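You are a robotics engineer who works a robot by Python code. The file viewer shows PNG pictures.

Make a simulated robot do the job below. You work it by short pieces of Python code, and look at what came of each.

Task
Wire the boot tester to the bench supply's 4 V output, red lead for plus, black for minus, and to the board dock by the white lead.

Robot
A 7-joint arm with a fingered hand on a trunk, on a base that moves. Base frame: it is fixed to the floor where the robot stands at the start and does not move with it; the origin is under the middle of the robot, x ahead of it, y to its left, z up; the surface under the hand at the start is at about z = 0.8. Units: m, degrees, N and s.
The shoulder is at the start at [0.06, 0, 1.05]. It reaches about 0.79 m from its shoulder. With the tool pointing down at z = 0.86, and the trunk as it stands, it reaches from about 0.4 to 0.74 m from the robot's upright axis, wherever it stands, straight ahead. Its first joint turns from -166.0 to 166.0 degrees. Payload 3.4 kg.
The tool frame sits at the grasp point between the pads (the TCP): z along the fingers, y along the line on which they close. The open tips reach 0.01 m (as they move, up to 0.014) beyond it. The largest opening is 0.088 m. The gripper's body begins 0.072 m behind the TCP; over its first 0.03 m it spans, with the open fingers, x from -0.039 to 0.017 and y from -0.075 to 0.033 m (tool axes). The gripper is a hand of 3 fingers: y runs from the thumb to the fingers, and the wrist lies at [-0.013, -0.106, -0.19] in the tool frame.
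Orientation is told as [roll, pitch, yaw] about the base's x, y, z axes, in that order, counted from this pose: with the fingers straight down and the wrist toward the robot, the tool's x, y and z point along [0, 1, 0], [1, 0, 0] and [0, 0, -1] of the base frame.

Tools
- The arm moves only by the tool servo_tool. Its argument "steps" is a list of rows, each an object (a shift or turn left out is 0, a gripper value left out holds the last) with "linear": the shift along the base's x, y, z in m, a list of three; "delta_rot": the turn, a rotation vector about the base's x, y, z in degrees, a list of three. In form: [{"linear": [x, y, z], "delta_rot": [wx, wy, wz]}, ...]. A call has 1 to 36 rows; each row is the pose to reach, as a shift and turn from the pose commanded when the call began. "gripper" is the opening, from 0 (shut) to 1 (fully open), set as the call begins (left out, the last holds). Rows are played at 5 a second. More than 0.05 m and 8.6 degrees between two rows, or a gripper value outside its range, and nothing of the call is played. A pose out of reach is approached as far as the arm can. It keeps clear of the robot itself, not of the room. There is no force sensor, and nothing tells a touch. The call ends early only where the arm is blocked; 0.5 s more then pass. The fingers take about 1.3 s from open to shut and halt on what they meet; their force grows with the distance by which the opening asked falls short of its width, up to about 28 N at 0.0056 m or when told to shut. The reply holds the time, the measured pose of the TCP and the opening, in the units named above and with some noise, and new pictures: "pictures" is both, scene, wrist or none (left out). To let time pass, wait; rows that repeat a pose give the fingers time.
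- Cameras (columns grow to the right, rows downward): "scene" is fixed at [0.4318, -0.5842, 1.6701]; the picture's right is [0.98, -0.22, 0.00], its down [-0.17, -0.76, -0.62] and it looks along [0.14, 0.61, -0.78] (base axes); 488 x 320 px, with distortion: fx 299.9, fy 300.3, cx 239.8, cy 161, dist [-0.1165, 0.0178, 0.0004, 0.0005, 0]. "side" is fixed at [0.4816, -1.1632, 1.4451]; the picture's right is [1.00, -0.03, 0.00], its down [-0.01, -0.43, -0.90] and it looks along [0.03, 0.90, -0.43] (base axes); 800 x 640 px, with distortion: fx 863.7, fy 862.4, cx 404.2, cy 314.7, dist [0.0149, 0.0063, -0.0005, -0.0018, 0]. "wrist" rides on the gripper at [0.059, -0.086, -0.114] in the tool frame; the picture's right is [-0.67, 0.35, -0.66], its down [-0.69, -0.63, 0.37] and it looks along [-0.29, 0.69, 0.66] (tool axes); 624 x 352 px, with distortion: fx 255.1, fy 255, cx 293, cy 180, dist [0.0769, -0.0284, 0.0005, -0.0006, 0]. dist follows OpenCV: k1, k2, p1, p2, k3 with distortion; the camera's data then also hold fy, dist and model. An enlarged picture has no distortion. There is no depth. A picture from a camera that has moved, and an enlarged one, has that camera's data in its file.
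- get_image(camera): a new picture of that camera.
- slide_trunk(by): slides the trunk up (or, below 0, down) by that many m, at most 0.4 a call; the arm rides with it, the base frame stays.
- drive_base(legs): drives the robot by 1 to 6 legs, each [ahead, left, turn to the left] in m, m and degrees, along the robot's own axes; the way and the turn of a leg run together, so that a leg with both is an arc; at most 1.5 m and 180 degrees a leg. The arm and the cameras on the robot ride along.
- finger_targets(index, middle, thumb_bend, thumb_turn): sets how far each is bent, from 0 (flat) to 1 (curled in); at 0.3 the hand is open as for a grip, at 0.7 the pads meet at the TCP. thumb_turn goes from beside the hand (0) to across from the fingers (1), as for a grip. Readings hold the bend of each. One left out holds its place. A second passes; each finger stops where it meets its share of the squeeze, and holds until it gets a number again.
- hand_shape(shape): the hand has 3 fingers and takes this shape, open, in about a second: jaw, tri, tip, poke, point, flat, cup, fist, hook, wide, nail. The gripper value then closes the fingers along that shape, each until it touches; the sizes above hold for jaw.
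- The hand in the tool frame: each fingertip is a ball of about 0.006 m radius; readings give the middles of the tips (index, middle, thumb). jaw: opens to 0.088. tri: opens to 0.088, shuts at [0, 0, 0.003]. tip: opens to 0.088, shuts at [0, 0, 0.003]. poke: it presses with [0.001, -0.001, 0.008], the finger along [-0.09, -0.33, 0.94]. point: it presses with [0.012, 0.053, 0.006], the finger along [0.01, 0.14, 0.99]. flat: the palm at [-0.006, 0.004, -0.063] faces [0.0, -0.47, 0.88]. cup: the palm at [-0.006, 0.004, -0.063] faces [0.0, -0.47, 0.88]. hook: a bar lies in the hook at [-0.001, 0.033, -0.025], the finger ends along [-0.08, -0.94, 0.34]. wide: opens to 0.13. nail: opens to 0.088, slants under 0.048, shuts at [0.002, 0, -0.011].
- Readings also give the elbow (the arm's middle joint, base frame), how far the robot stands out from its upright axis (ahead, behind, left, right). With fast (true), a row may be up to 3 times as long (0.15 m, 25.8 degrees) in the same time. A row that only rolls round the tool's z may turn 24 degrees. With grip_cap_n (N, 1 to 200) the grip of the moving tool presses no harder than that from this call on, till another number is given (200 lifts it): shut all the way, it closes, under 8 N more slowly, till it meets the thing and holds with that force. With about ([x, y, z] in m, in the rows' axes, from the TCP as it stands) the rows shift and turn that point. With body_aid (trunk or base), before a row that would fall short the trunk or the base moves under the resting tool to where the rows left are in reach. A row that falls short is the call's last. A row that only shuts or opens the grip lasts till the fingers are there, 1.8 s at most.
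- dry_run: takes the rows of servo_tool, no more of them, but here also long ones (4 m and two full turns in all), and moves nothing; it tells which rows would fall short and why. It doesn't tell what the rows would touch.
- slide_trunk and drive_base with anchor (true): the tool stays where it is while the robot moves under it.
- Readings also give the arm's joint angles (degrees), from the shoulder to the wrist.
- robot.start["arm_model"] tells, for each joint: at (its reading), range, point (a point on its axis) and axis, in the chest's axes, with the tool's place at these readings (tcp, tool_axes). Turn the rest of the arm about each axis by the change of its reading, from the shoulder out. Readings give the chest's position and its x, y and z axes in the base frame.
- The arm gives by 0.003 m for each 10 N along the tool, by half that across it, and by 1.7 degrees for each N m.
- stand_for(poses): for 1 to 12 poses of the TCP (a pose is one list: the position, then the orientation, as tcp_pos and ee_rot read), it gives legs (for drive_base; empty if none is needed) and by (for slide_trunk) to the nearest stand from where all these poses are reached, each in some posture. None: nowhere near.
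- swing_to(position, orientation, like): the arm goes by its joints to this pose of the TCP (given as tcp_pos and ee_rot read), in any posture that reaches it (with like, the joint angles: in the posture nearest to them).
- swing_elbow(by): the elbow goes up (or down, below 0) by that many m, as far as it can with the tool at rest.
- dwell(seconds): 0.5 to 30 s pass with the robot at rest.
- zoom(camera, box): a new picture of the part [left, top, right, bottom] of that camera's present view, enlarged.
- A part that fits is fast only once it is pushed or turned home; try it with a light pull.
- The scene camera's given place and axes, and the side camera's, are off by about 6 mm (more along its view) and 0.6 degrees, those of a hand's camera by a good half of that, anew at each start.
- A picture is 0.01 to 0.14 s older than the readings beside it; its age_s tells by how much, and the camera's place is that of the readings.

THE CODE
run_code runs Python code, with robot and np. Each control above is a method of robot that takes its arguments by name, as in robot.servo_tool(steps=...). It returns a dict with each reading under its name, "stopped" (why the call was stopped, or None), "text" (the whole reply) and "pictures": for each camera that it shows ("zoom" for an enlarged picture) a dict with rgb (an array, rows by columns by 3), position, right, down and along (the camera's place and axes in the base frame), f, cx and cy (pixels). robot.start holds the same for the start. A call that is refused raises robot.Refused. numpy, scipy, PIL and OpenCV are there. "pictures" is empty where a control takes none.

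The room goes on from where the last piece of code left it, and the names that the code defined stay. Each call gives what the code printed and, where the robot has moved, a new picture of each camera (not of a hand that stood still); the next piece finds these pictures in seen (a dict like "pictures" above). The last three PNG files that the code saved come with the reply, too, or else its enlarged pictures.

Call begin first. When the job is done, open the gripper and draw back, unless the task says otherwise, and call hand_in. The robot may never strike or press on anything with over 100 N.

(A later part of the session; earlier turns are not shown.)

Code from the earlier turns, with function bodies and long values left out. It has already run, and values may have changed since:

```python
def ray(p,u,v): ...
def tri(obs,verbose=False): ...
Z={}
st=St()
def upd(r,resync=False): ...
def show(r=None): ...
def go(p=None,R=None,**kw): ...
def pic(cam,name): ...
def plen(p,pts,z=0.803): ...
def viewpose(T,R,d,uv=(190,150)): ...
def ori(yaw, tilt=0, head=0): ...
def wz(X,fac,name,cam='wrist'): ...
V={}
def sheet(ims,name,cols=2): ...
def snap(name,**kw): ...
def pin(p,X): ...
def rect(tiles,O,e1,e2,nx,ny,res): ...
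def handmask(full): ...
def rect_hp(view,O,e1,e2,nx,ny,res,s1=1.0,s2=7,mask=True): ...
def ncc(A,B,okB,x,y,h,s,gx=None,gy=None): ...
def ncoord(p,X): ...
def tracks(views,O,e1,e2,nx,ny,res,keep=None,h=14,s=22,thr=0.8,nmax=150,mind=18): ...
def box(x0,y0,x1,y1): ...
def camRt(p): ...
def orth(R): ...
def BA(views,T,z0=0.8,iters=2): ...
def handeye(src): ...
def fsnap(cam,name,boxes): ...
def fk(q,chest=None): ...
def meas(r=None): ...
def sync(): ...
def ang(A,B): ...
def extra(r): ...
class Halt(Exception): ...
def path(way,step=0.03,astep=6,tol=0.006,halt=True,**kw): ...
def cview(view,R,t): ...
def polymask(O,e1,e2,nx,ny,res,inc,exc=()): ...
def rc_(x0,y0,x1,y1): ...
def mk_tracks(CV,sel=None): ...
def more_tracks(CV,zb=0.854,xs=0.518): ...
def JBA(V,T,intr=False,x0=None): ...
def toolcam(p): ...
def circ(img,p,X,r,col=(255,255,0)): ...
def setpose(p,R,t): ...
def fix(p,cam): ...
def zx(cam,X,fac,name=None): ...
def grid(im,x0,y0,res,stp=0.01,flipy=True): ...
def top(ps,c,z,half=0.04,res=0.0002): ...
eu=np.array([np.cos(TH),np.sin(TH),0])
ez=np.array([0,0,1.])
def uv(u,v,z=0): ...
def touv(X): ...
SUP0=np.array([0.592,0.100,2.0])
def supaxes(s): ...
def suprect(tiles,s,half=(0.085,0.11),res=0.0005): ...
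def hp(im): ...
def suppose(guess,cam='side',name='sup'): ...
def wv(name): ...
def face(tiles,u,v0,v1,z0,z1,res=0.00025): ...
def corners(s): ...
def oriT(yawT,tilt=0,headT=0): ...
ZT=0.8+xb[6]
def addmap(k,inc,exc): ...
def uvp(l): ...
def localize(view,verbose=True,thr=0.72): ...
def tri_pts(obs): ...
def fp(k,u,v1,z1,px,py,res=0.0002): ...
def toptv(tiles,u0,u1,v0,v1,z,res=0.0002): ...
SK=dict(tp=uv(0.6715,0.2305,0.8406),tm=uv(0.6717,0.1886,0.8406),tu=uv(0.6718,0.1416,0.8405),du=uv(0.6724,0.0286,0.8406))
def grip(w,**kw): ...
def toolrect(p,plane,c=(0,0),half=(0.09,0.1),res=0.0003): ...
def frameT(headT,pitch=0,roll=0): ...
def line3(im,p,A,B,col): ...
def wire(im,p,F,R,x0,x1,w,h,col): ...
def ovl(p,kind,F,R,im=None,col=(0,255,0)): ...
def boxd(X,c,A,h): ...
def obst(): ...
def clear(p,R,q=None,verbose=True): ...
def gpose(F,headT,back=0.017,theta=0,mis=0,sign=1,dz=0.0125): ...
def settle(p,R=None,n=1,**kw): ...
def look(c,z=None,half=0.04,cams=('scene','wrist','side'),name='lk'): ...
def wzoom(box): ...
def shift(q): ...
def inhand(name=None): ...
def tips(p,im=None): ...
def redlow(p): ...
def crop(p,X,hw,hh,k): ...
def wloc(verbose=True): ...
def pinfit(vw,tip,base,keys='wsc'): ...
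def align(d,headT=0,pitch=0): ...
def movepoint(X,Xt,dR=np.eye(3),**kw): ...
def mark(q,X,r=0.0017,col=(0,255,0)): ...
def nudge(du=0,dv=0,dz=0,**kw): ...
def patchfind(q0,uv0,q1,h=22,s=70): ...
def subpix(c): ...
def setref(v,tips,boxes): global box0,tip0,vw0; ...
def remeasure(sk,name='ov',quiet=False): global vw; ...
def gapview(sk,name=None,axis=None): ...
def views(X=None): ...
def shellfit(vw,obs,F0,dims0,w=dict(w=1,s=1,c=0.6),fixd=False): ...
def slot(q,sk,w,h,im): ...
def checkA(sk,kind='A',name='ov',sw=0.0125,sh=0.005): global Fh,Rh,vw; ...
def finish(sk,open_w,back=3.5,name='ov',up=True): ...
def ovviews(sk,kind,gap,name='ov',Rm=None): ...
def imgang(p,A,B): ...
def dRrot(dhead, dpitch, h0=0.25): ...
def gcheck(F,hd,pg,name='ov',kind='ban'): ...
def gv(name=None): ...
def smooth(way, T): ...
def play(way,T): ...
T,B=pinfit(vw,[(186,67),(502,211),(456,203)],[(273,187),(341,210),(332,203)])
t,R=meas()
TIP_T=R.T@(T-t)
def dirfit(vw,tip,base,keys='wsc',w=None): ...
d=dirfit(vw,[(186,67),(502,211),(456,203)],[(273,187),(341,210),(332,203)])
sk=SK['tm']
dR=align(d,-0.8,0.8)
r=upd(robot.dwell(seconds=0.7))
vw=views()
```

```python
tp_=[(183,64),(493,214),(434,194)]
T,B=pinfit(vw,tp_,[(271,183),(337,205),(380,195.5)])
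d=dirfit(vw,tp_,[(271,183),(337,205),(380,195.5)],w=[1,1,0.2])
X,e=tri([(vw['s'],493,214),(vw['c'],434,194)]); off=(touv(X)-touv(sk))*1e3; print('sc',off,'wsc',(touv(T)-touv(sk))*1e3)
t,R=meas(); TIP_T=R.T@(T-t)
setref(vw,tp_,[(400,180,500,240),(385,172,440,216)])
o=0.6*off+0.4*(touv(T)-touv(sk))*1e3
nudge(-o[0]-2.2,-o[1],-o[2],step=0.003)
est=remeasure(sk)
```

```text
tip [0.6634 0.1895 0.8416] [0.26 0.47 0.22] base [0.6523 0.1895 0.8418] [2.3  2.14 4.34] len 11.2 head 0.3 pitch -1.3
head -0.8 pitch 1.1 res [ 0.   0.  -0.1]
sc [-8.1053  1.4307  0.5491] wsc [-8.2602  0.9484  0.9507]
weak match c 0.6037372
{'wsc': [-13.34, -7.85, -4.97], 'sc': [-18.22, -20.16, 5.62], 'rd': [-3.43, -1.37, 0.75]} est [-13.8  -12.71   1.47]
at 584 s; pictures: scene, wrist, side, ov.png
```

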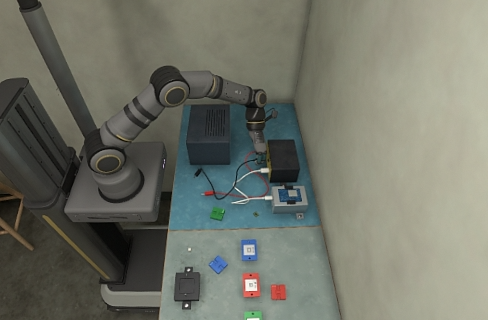

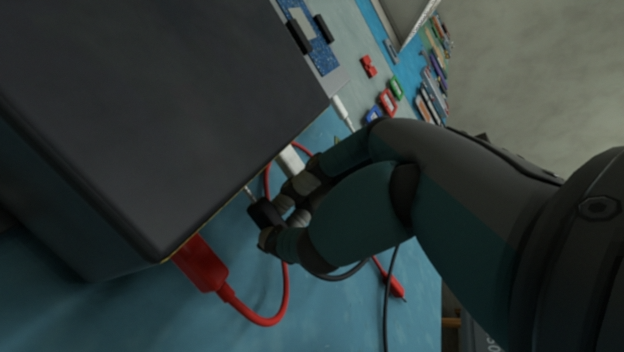

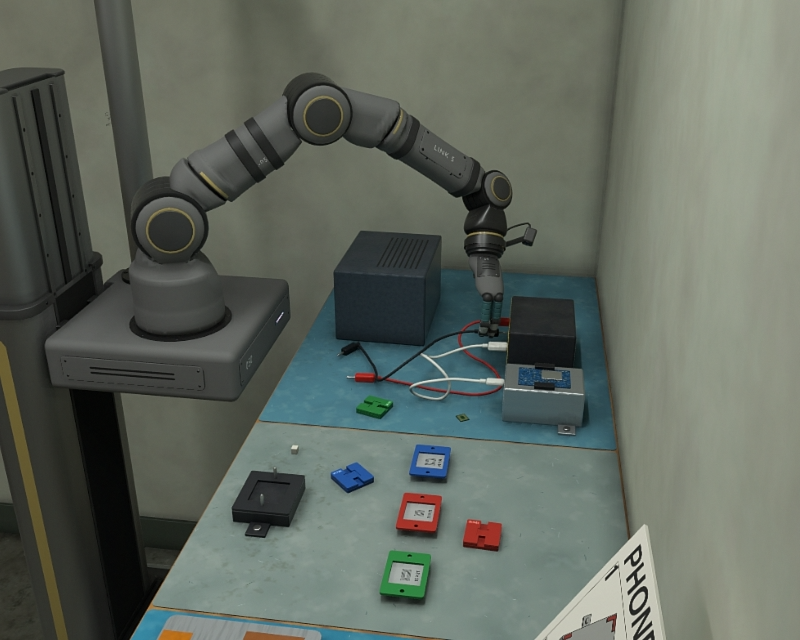

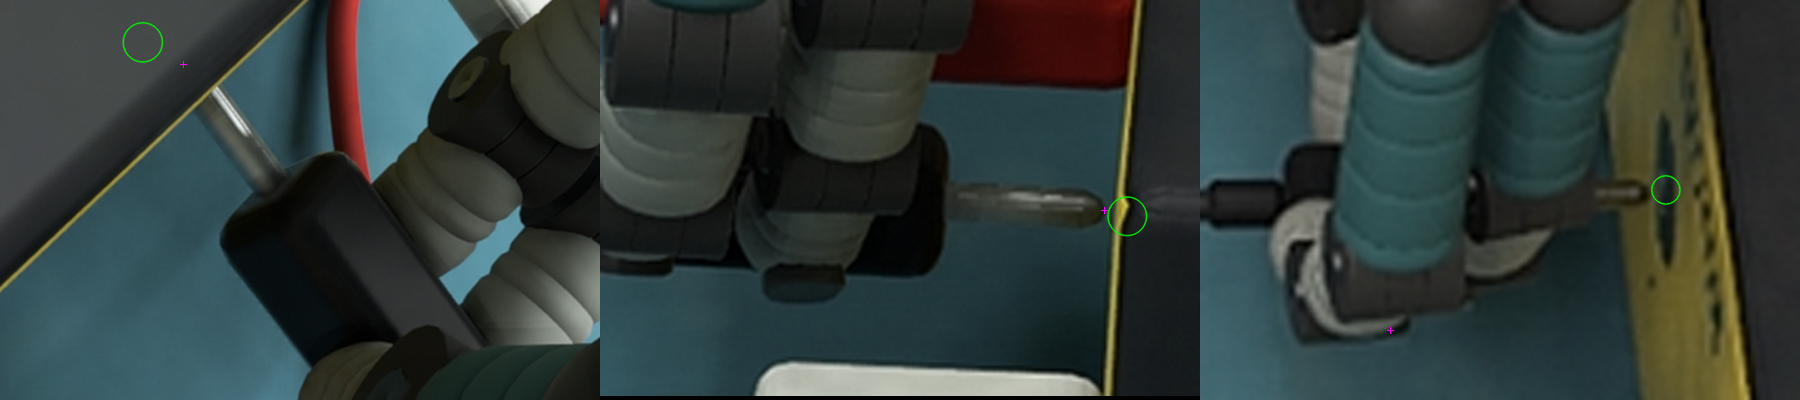

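```python
r=nudge(3.5,0.4,-0.4,step=0.0015); print(touv(r['tcp_pos']),touv(st.p),r['gripper_width']); g=gapview(sk)
r=nudge(3,0,0,step=0.0015); print(touv(r['tcp_pos']),touv(st.p),r['gripper_width']); g+=gapview(sk)
sheet(g,'ov',cols=2)
```

```text
[0.64   0.1864 0.8477] [0.64   0.1863 0.8465] 0.0072
[0.643  0.1874 0.847 ] [0.643  0.1863 0.8465] 0.0072
at 586 s; pictures: scene, wrist, side, ov.png
```

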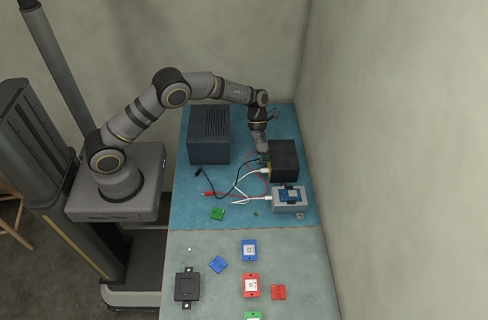

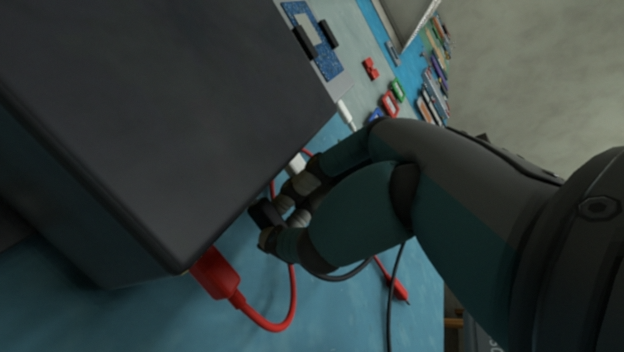

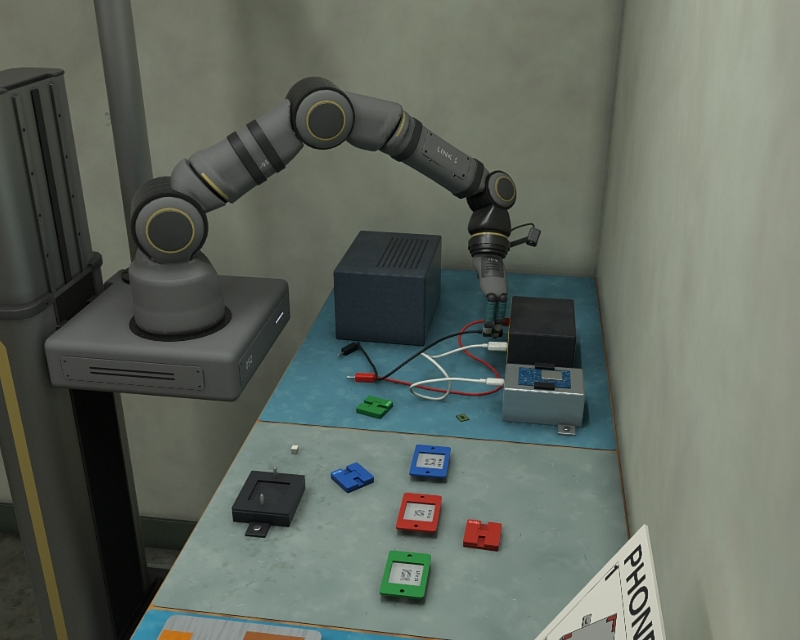

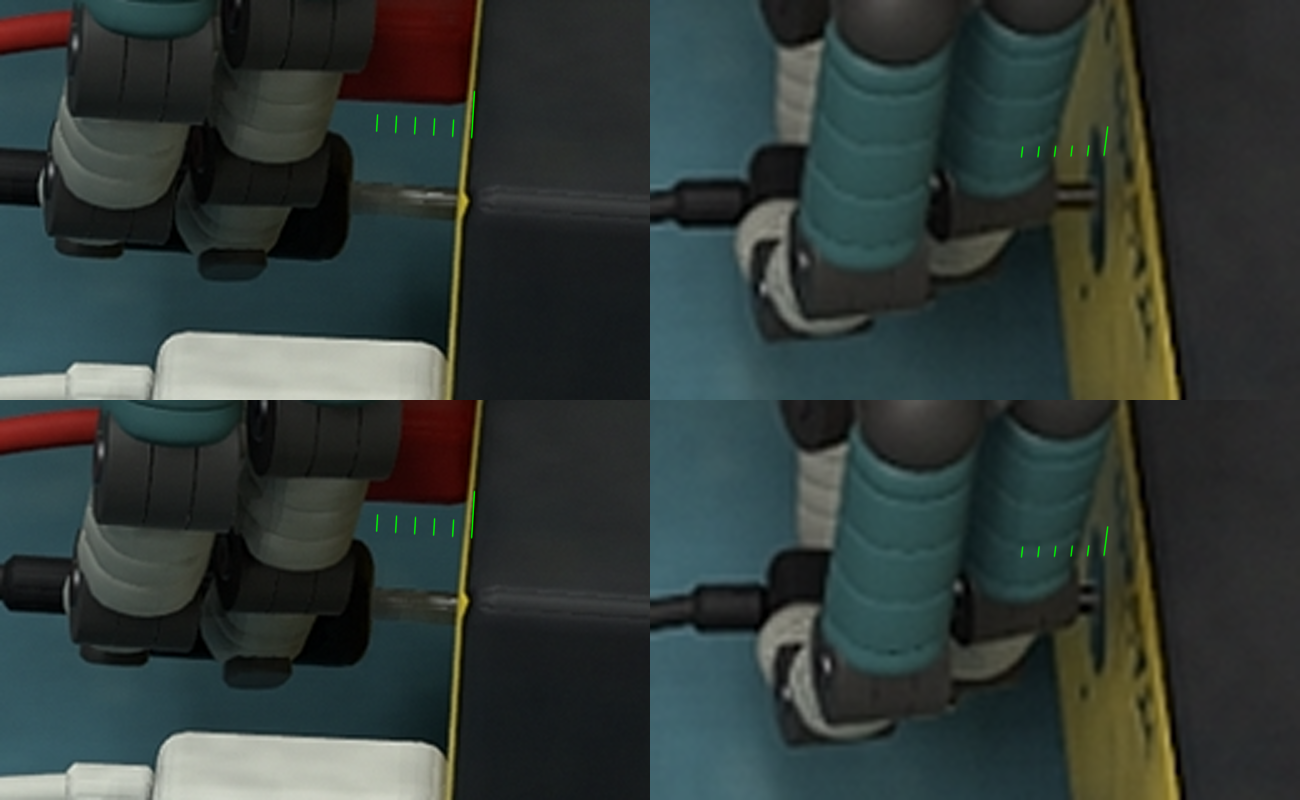

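```python
r=nudge(4,0,0,step=0.0015); print(touv(r['tcp_pos']),touv(st.p),r['gripper_width']); g=gapview(sk)
r=grip(0.0,grip_cap_n=3); r=upd(robot.dwell(seconds=0.5))
t,R=meas(); G=t+R@np.array([0,-0.003,0.005])
movepoint(G,G,dRrot(-3,7),step=0.002,astep=1.2); r=upd(robot.dwell(seconds=0.5)); print(touv(r['tcp_pos']),touv(st.p),r['gripper_width'],r['fingertips']); g+=gapview(sk)
sheet(g,'ov',cols=2)
```

```text
[0.6467 0.1866 0.8467] [0.647  0.1863 0.8465] 0.0072
[0.646  0.1855 0.8481] [0.6463 0.1863 0.8465] 0.0069 [[0.0049, 0.008, 0.003], [-0.0094, 0.0057, 0.0036], [-0.0001, -0.0147, 0.0035]]
at 592 s; pictures: scene, wrist, side, ov.png
```

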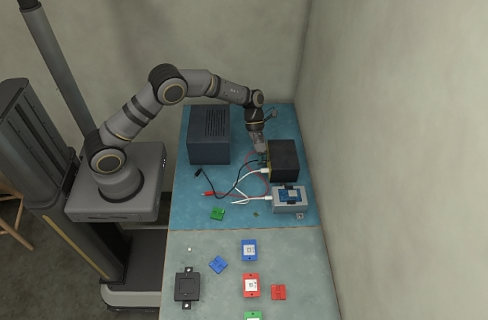

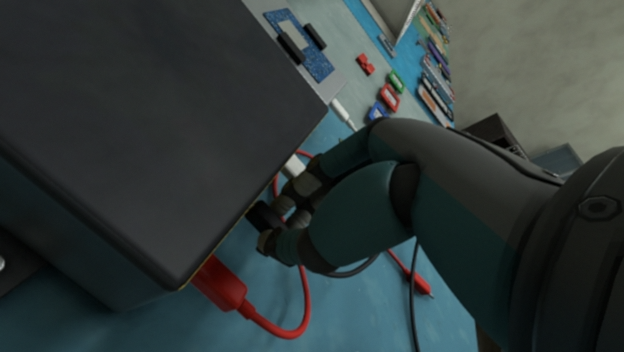

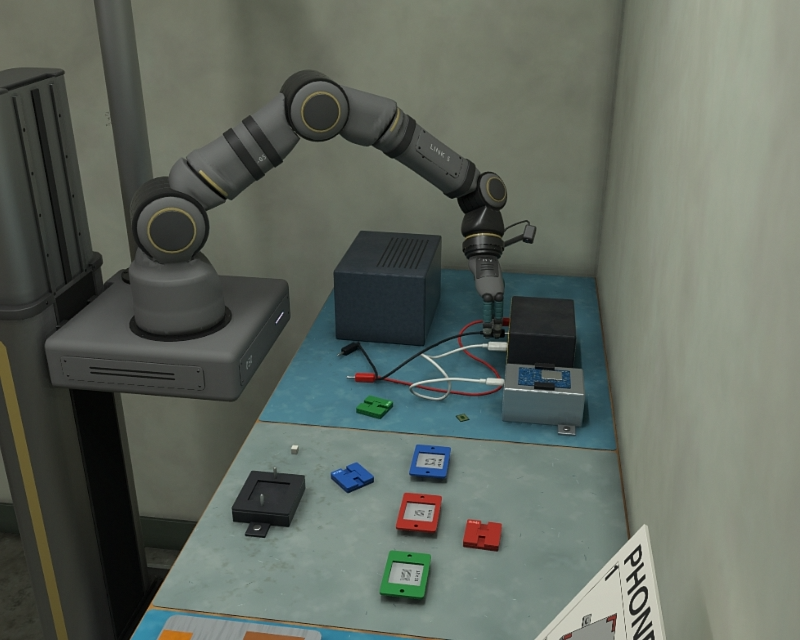

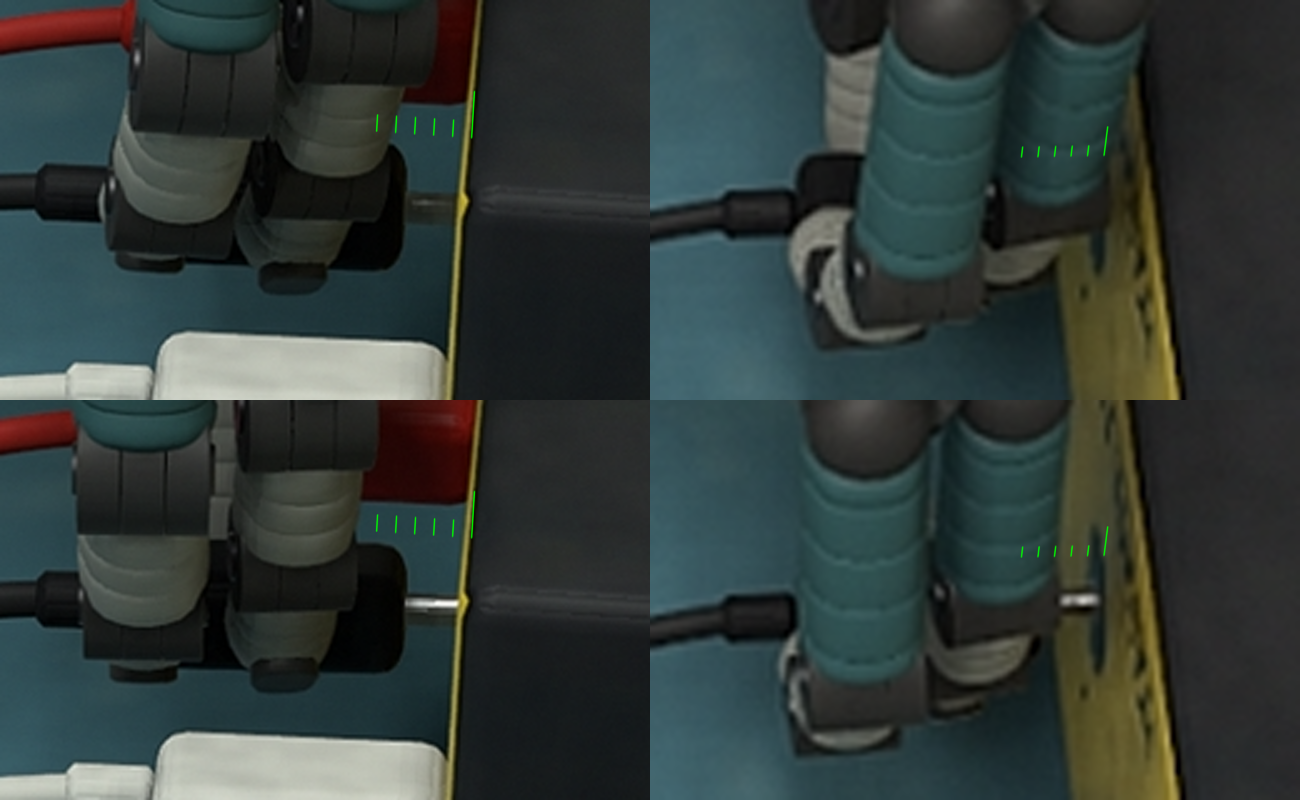

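```python
r=nudge(1,-0.2,1.2,step=0.001); r=grip(0.0,grip_cap_n=12); r=upd(robot.dwell(seconds=0.7)); print(touv(r['tcp_pos']),touv(st.p),r['gripper_width'],r['fingertips'])
def ovv(sk,kind,gap,name='ov',hd=0.25):
    R=frameT(hd); X=sk-0.022*R[:,0]
    vw=dict(w=crop(zx('wrist',X,4),X,240,160,1.25),s=crop(zx('side',X,6),X,120,80,2.5),c=crop(zx('scene',X,6),X,72,48,25/6))
    ims=[]
    for k in 'wsc':
        im=ovl(vw[k],kind,sk-gap*R[:,0],R)
        line3(im,vw[k],sk-0.07*R[:,0],sk-(0.03+gap)*R[:,0],(255,0,255))
        ims.append(im)
    sheet([vw[k]['rgb'] for k in 'wsc']+ims,name,cols=3)
    return vw
vw=ovv(sk,'ban',0.005)
```

```text
[0.6476 0.1844 0.8497] [0.6473 0.1861 0.8477] 0.0052 [[0.0062, 0.0062, 0.0033], [-0.0088, 0.0051, 0.0037], [-0.0004, -0.0129, 0.0035]]
at 595 s; pictures: scene, wrist, side, ov.png
```

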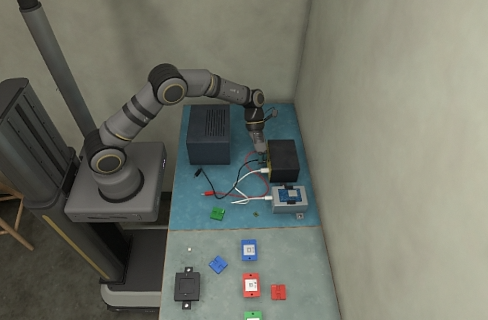

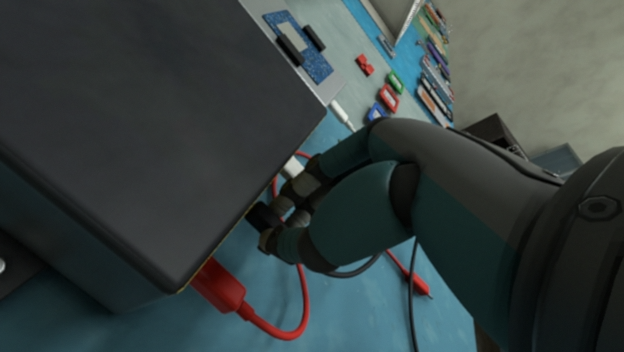

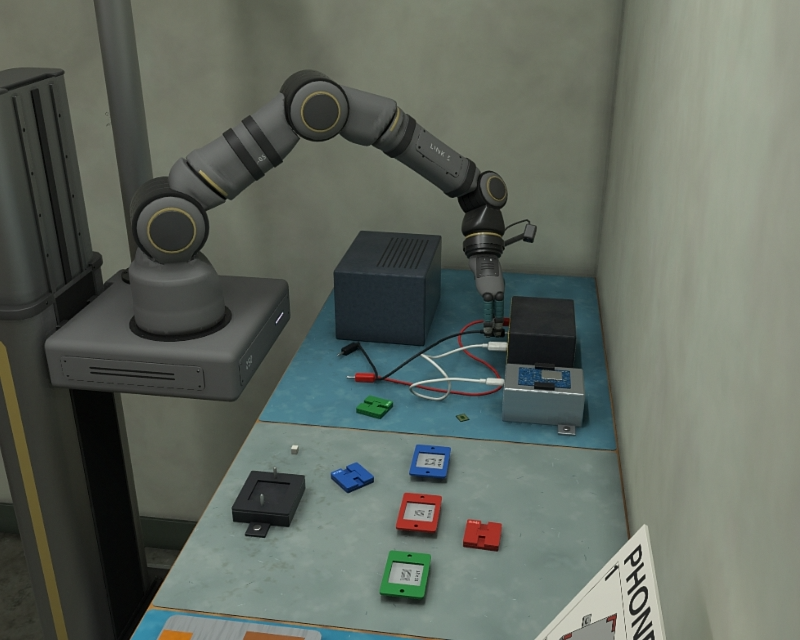

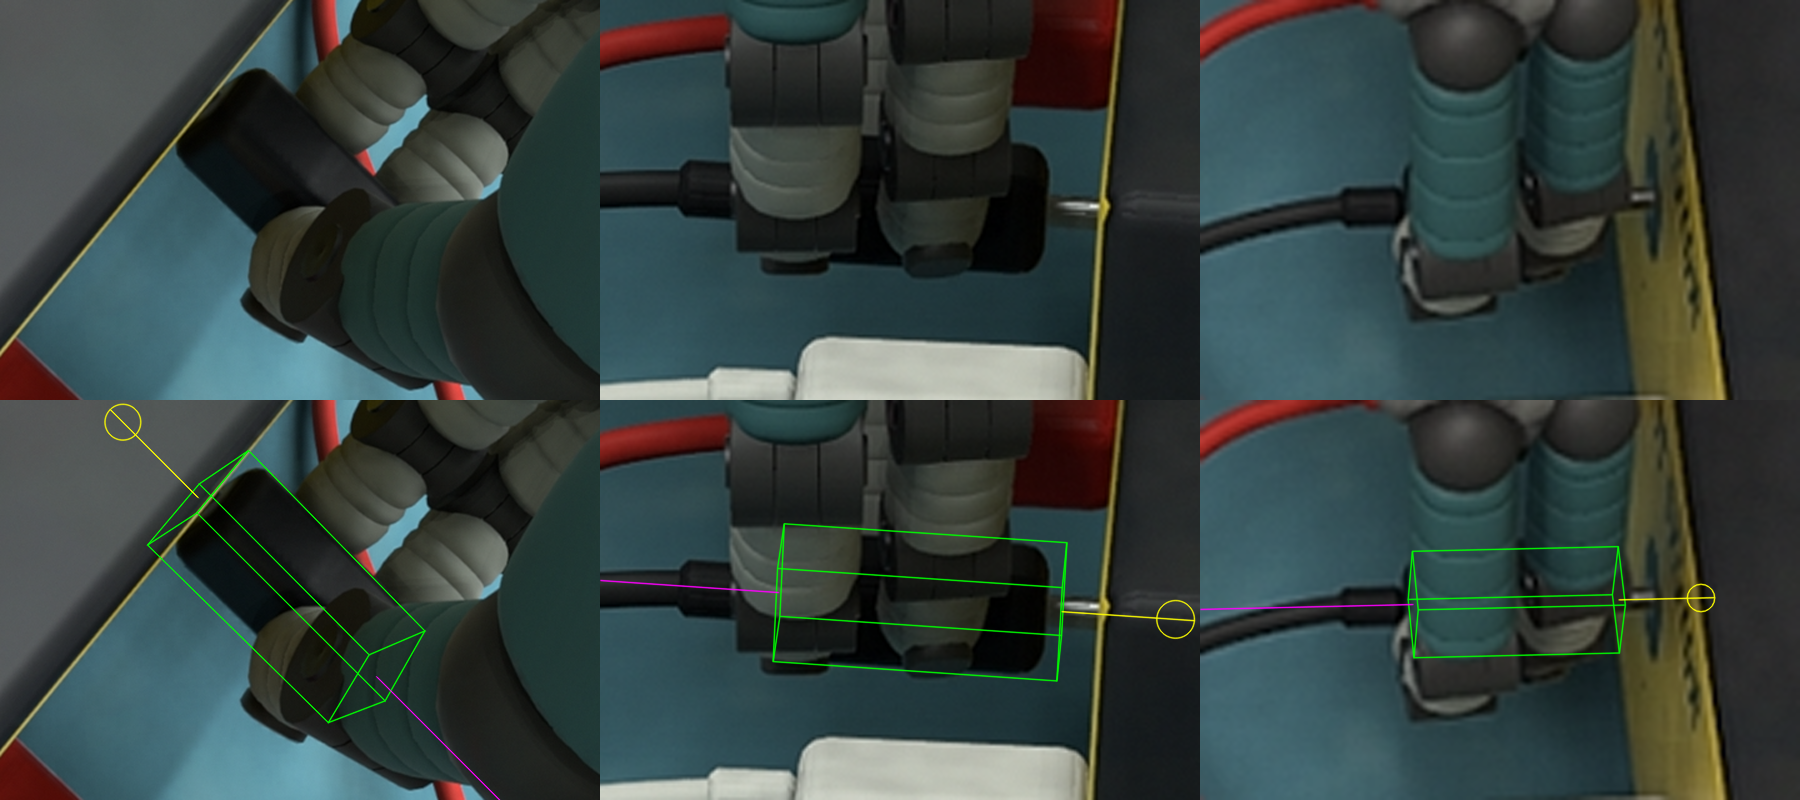

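```python
g=[]
for du in (3,2.5,2):
    r=nudge(du,0,0,step=0.001,tol=0.012); print(touv(r['tcp_pos']),touv(st.p),r['gripper_width']); g+=gapview(sk)
sheet(g,'ov',cols=2)
```

```text
[0.6487 0.183  0.8486] [0.6503 0.1861 0.8477] 0.0043
[0.6487 0.1839 0.8488] [0.6528 0.1861 0.8477] 0.0048
[0.6508 0.1854 0.8479] [0.6548 0.1861 0.8477] 0.0056
at 598 s; pictures: scene, wrist, side, ov.png
```

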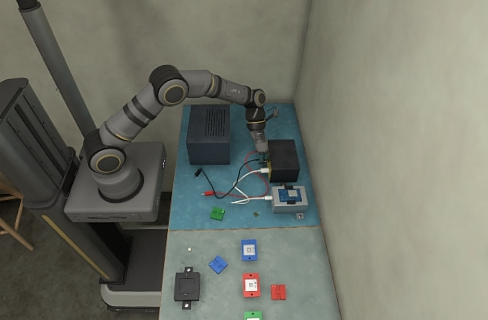

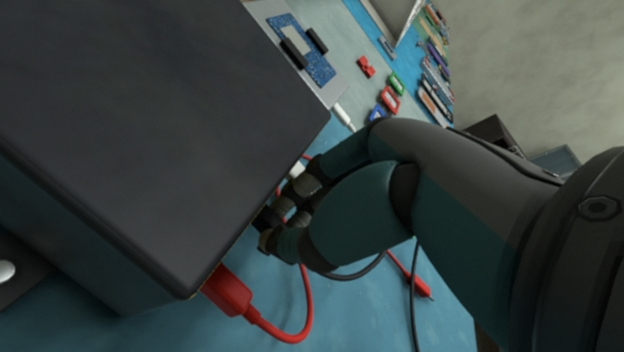

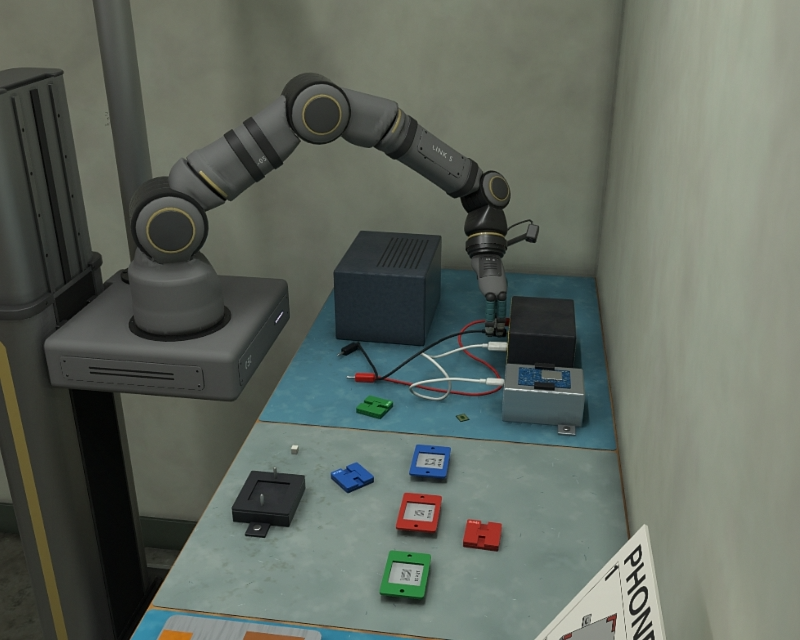

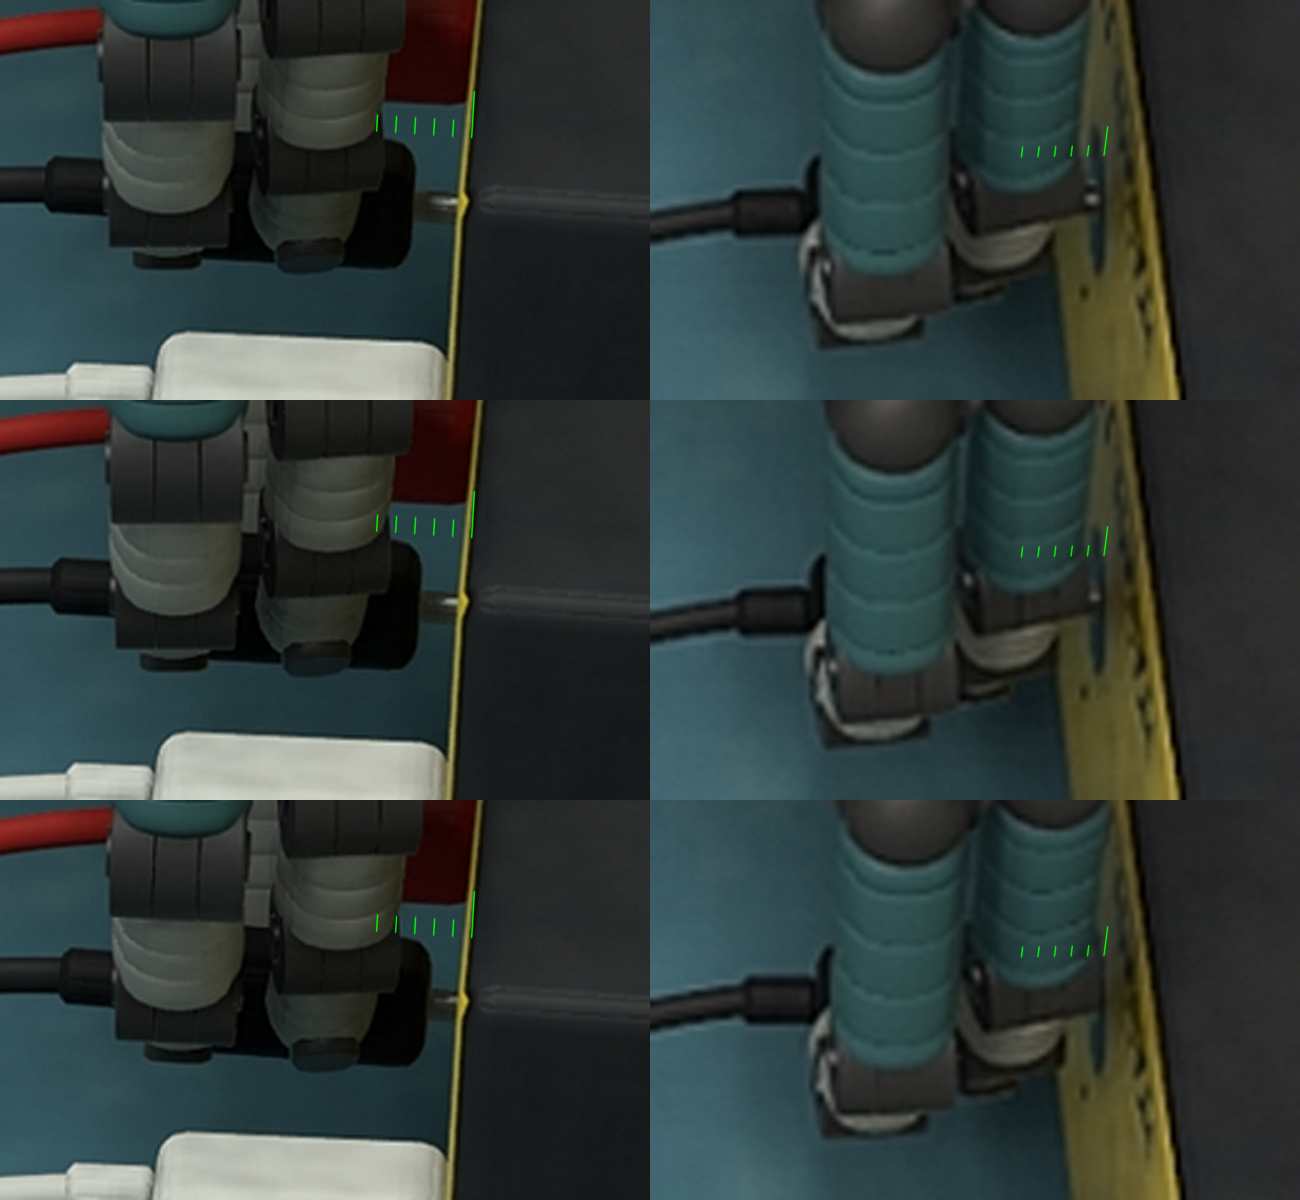

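```python
g=[]
r=grip(0.0,grip_cap_n=15)
for du,dz in ((2,-0.6),(1.5,0)):
    r=nudge(du,0,dz,step=0.001,tol=0.012); print(touv(r['tcp_pos']),touv(st.p),r['gripper_width']); g+=gapview(sk)
sheet(g,'ov',cols=2)
```

```text
[0.6541 0.1864 0.848 ] [0.6568 0.1861 0.8471] 0.0052
[0.6546 0.1862 0.8483] [0.6583 0.1861 0.8471] 0.0044
at 601 s; pictures: scene, wrist, side, ov.png
```

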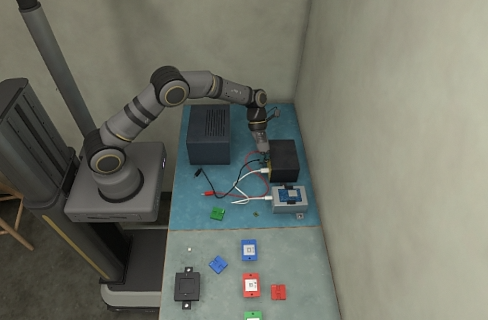

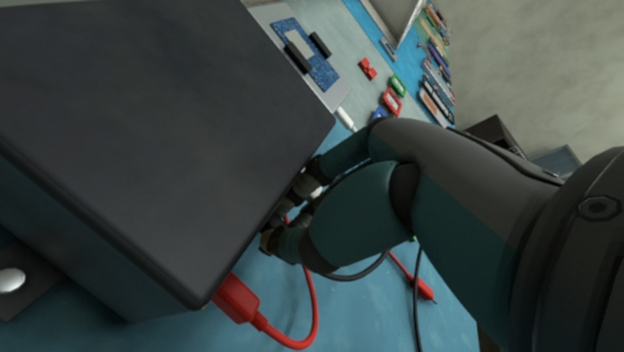

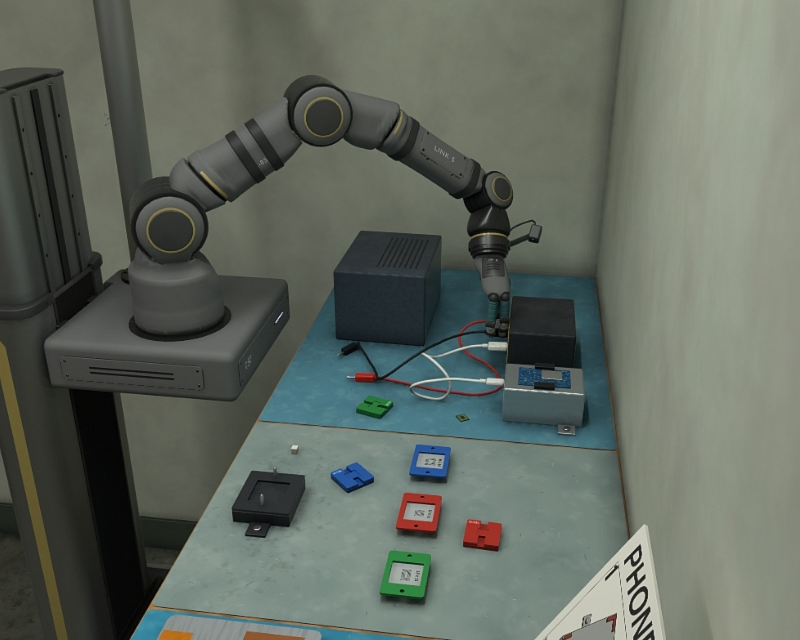

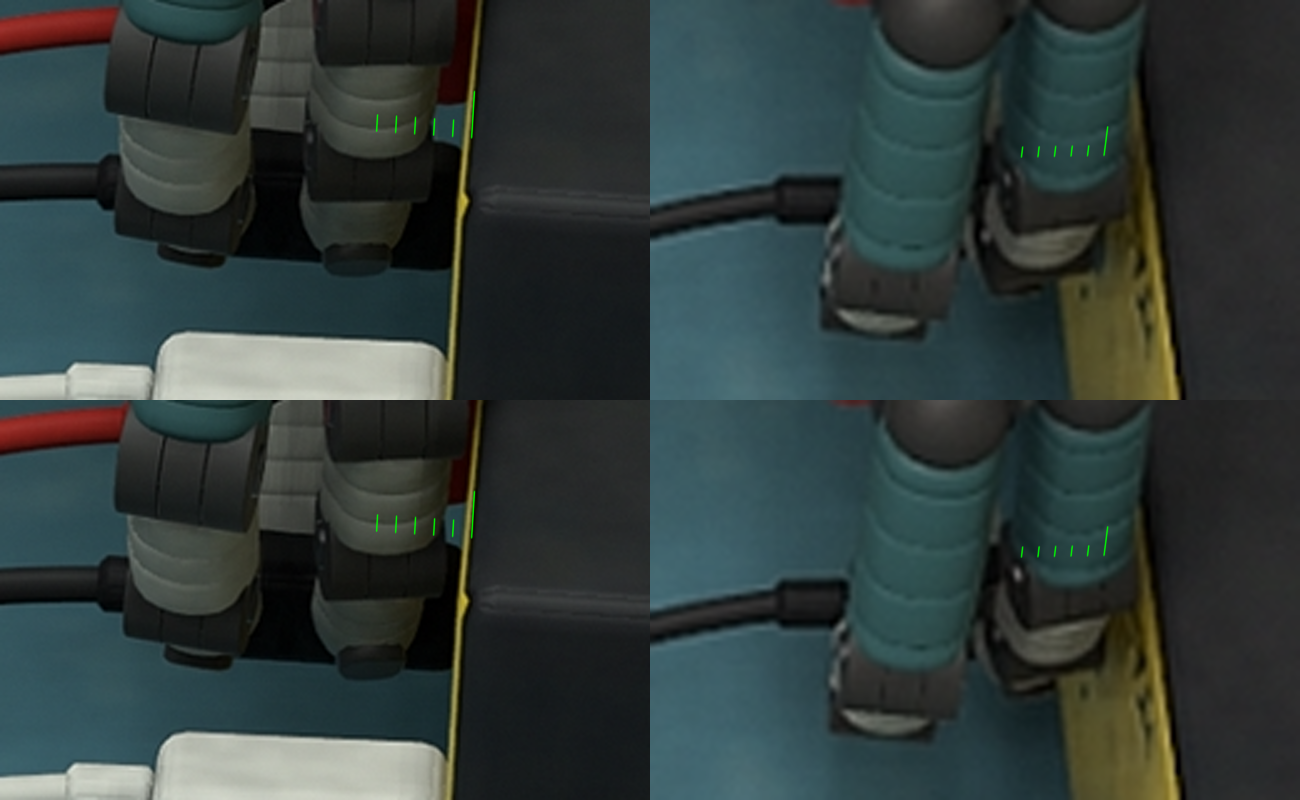

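```python
g=[]
r=nudge(-3.5,0,0,step=0.002,tol=0.012); r=grip(0.0,grip_cap_n=2); r=upd(robot.dwell(seconds=0.5))
r=nudge(-3,0,0,step=0.001,tol=0.012); print(touv(r['tcp_pos']),touv(st.p),r['gripper_width']); g+=gapview(sk)
r=grip(0.028,grip_cap_n=10); r=upd(robot.dwell(seconds=0.5)); print(r['fingertips'])
go(st.p+uv(-0.004,0,0.03),step=0.008); go(st.p+uv(-0.02,0,0.06)); go(uv(0.60,0.17,1.04),oriT(-90)); g+=gapview(sk)
sheet(g,'ov',cols=2)
a=zx('scene',uv(0.53,0.16,ZT),3,'ovw'); b=zx('side',uv(0.54,0.14,ZT+0.02),3,'ovs')
```

```text
[0.6522 0.1854 0.8462] [0.6518 0.1861 0.8471] 0.0063
[[0.0048, 0.0201, 0.0044], [-0.0084, 0.0197, 0.0031], [-0.0004, -0.0216, 0.0029]]
at 611 s; pictures: scene, wrist, side, ov.png, ovw.png, ovs.png
```

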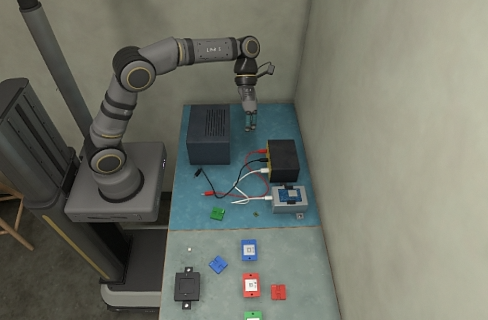

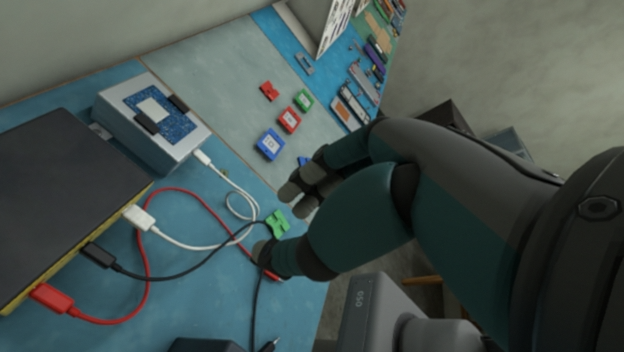

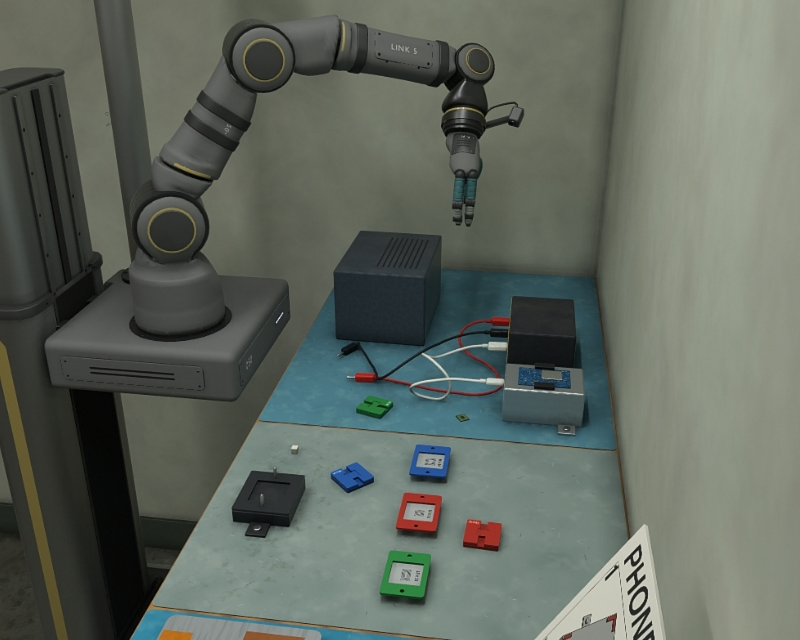

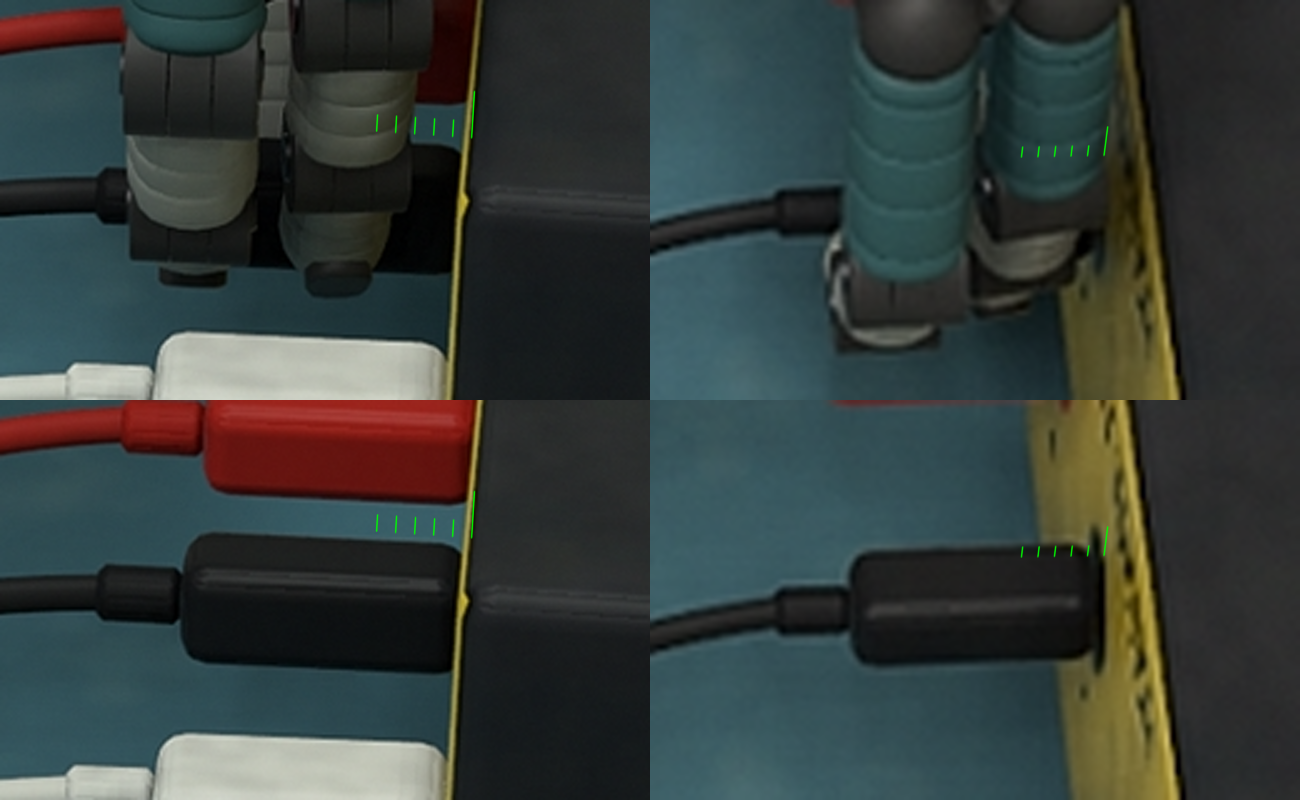

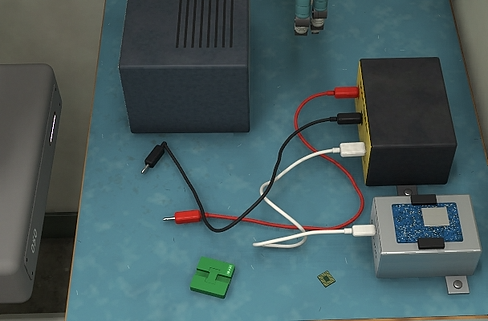

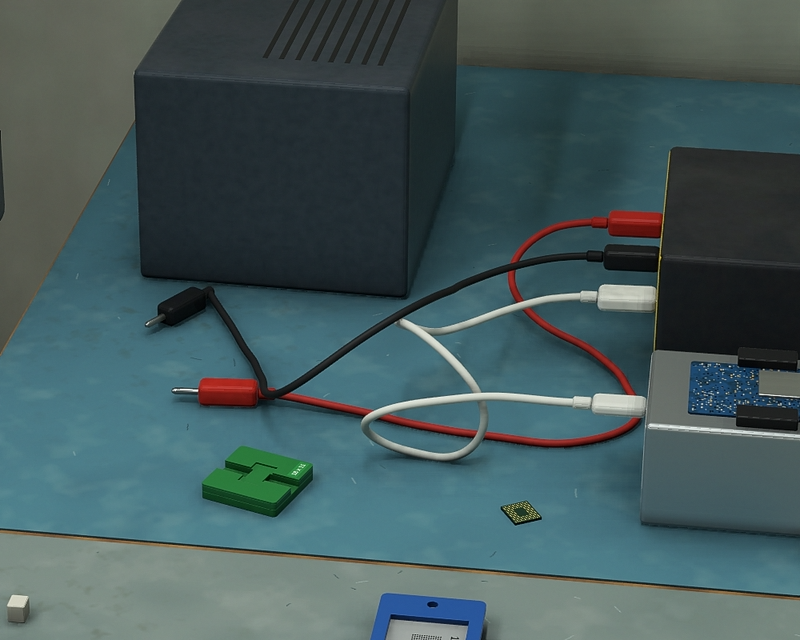

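```python
import os,glob
print([os.path.basename(f) for f in sorted(glob.glob('*.png'),key=os.path.getmtime) if not os.path.basename(f)[0].isdigit()])
print(os.getcwd()); print(list(V.keys())); print(list(Z.keys()))
sup=suppose([*uv(0.461,0.301,0)[:2],-12]); print(touv([*sup[:2],0]),[touv(c).round(4) for c in corners(sup)])
```

```text
['s1.png', 's2.png', 's3.png', 'w1a.png', 'w1b.png', 'sdA.png', 'scA.png', 'c0t.png', 'hp.png', 'rc.png', 'ft.png', 'pl.png', 'pl2.png', 'hk.png', 'base.png', 'u1.png', 'cs.png', 'face.png', 'face2.png', 'tt.png', 'tt2.png', 'prof.png', 'o1.png', 'o2.png', 'o3.png', 'lk.png', 'c.png', 'b.png', 'a.png', 'top.png', 'sup.png', 'lk0.png', 'lk1.png', 'ov.png', 'ovw.png', 'ovs.png']
/workdir/runs/start0
['c0', 'c1', 'c2', 'c3', 'c4', 'c5', 'c6', 'c7', 'c8', 'sd0', 'sc0', 'c9', 'c10', 'c11', 'c12', 't0', 'sd1', 'sc1', 't1', 't2', 't3']
['s1', 's2', 's3', 'w1a', 'w1b', 'sdA', 'scA', 'base', 'a', 'b', 'c', 'ovw', 'ovs']
supply [  0.5096   0.2081 -12.    ] score 0.96 moved 0.1359 turned -14.0
[0.4605 0.3015 0.    ] [array([0.3838, 0.2028, 0.    ]), array([0.5338, 0.2002, 0.    ]), array([0.5372, 0.4002, 0.    ]), array([0.3873, 0.4028, 0.    ])]
at 611 s; pictures: sup.png
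```

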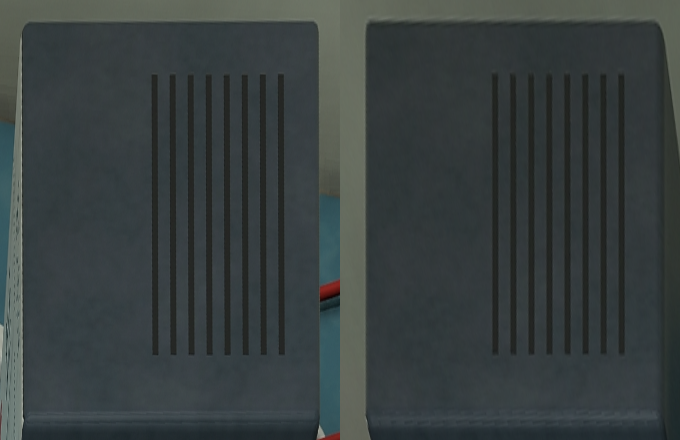

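View /workdir/runs/start0/w1a.png

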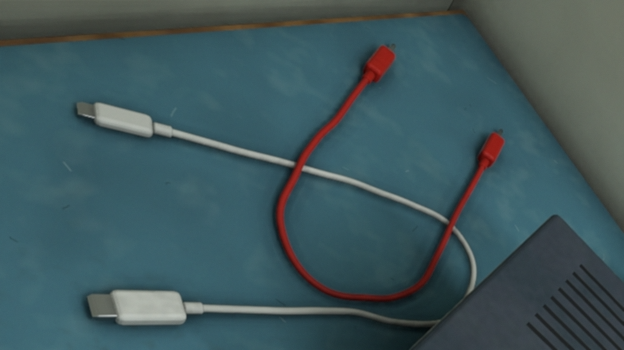

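```python
a,b=supaxes(SUP0); c0=np.array([SUP0[0],SUP0[1],0])-0.075*a
ims=[]
for n in ['c0','c1','c2','c3','c4','c5']:
    try:
        v=wv(n); im,_=rect(v['tiles'],c0+0.11*b+[0,0,0.93],-b,-ez,550,340,0.0004); ims.append(im)
    except Exception as e: print(n,e)
sheet(ims,'face',cols=3)
```

```text
at 611 s; pictures: face.png
```

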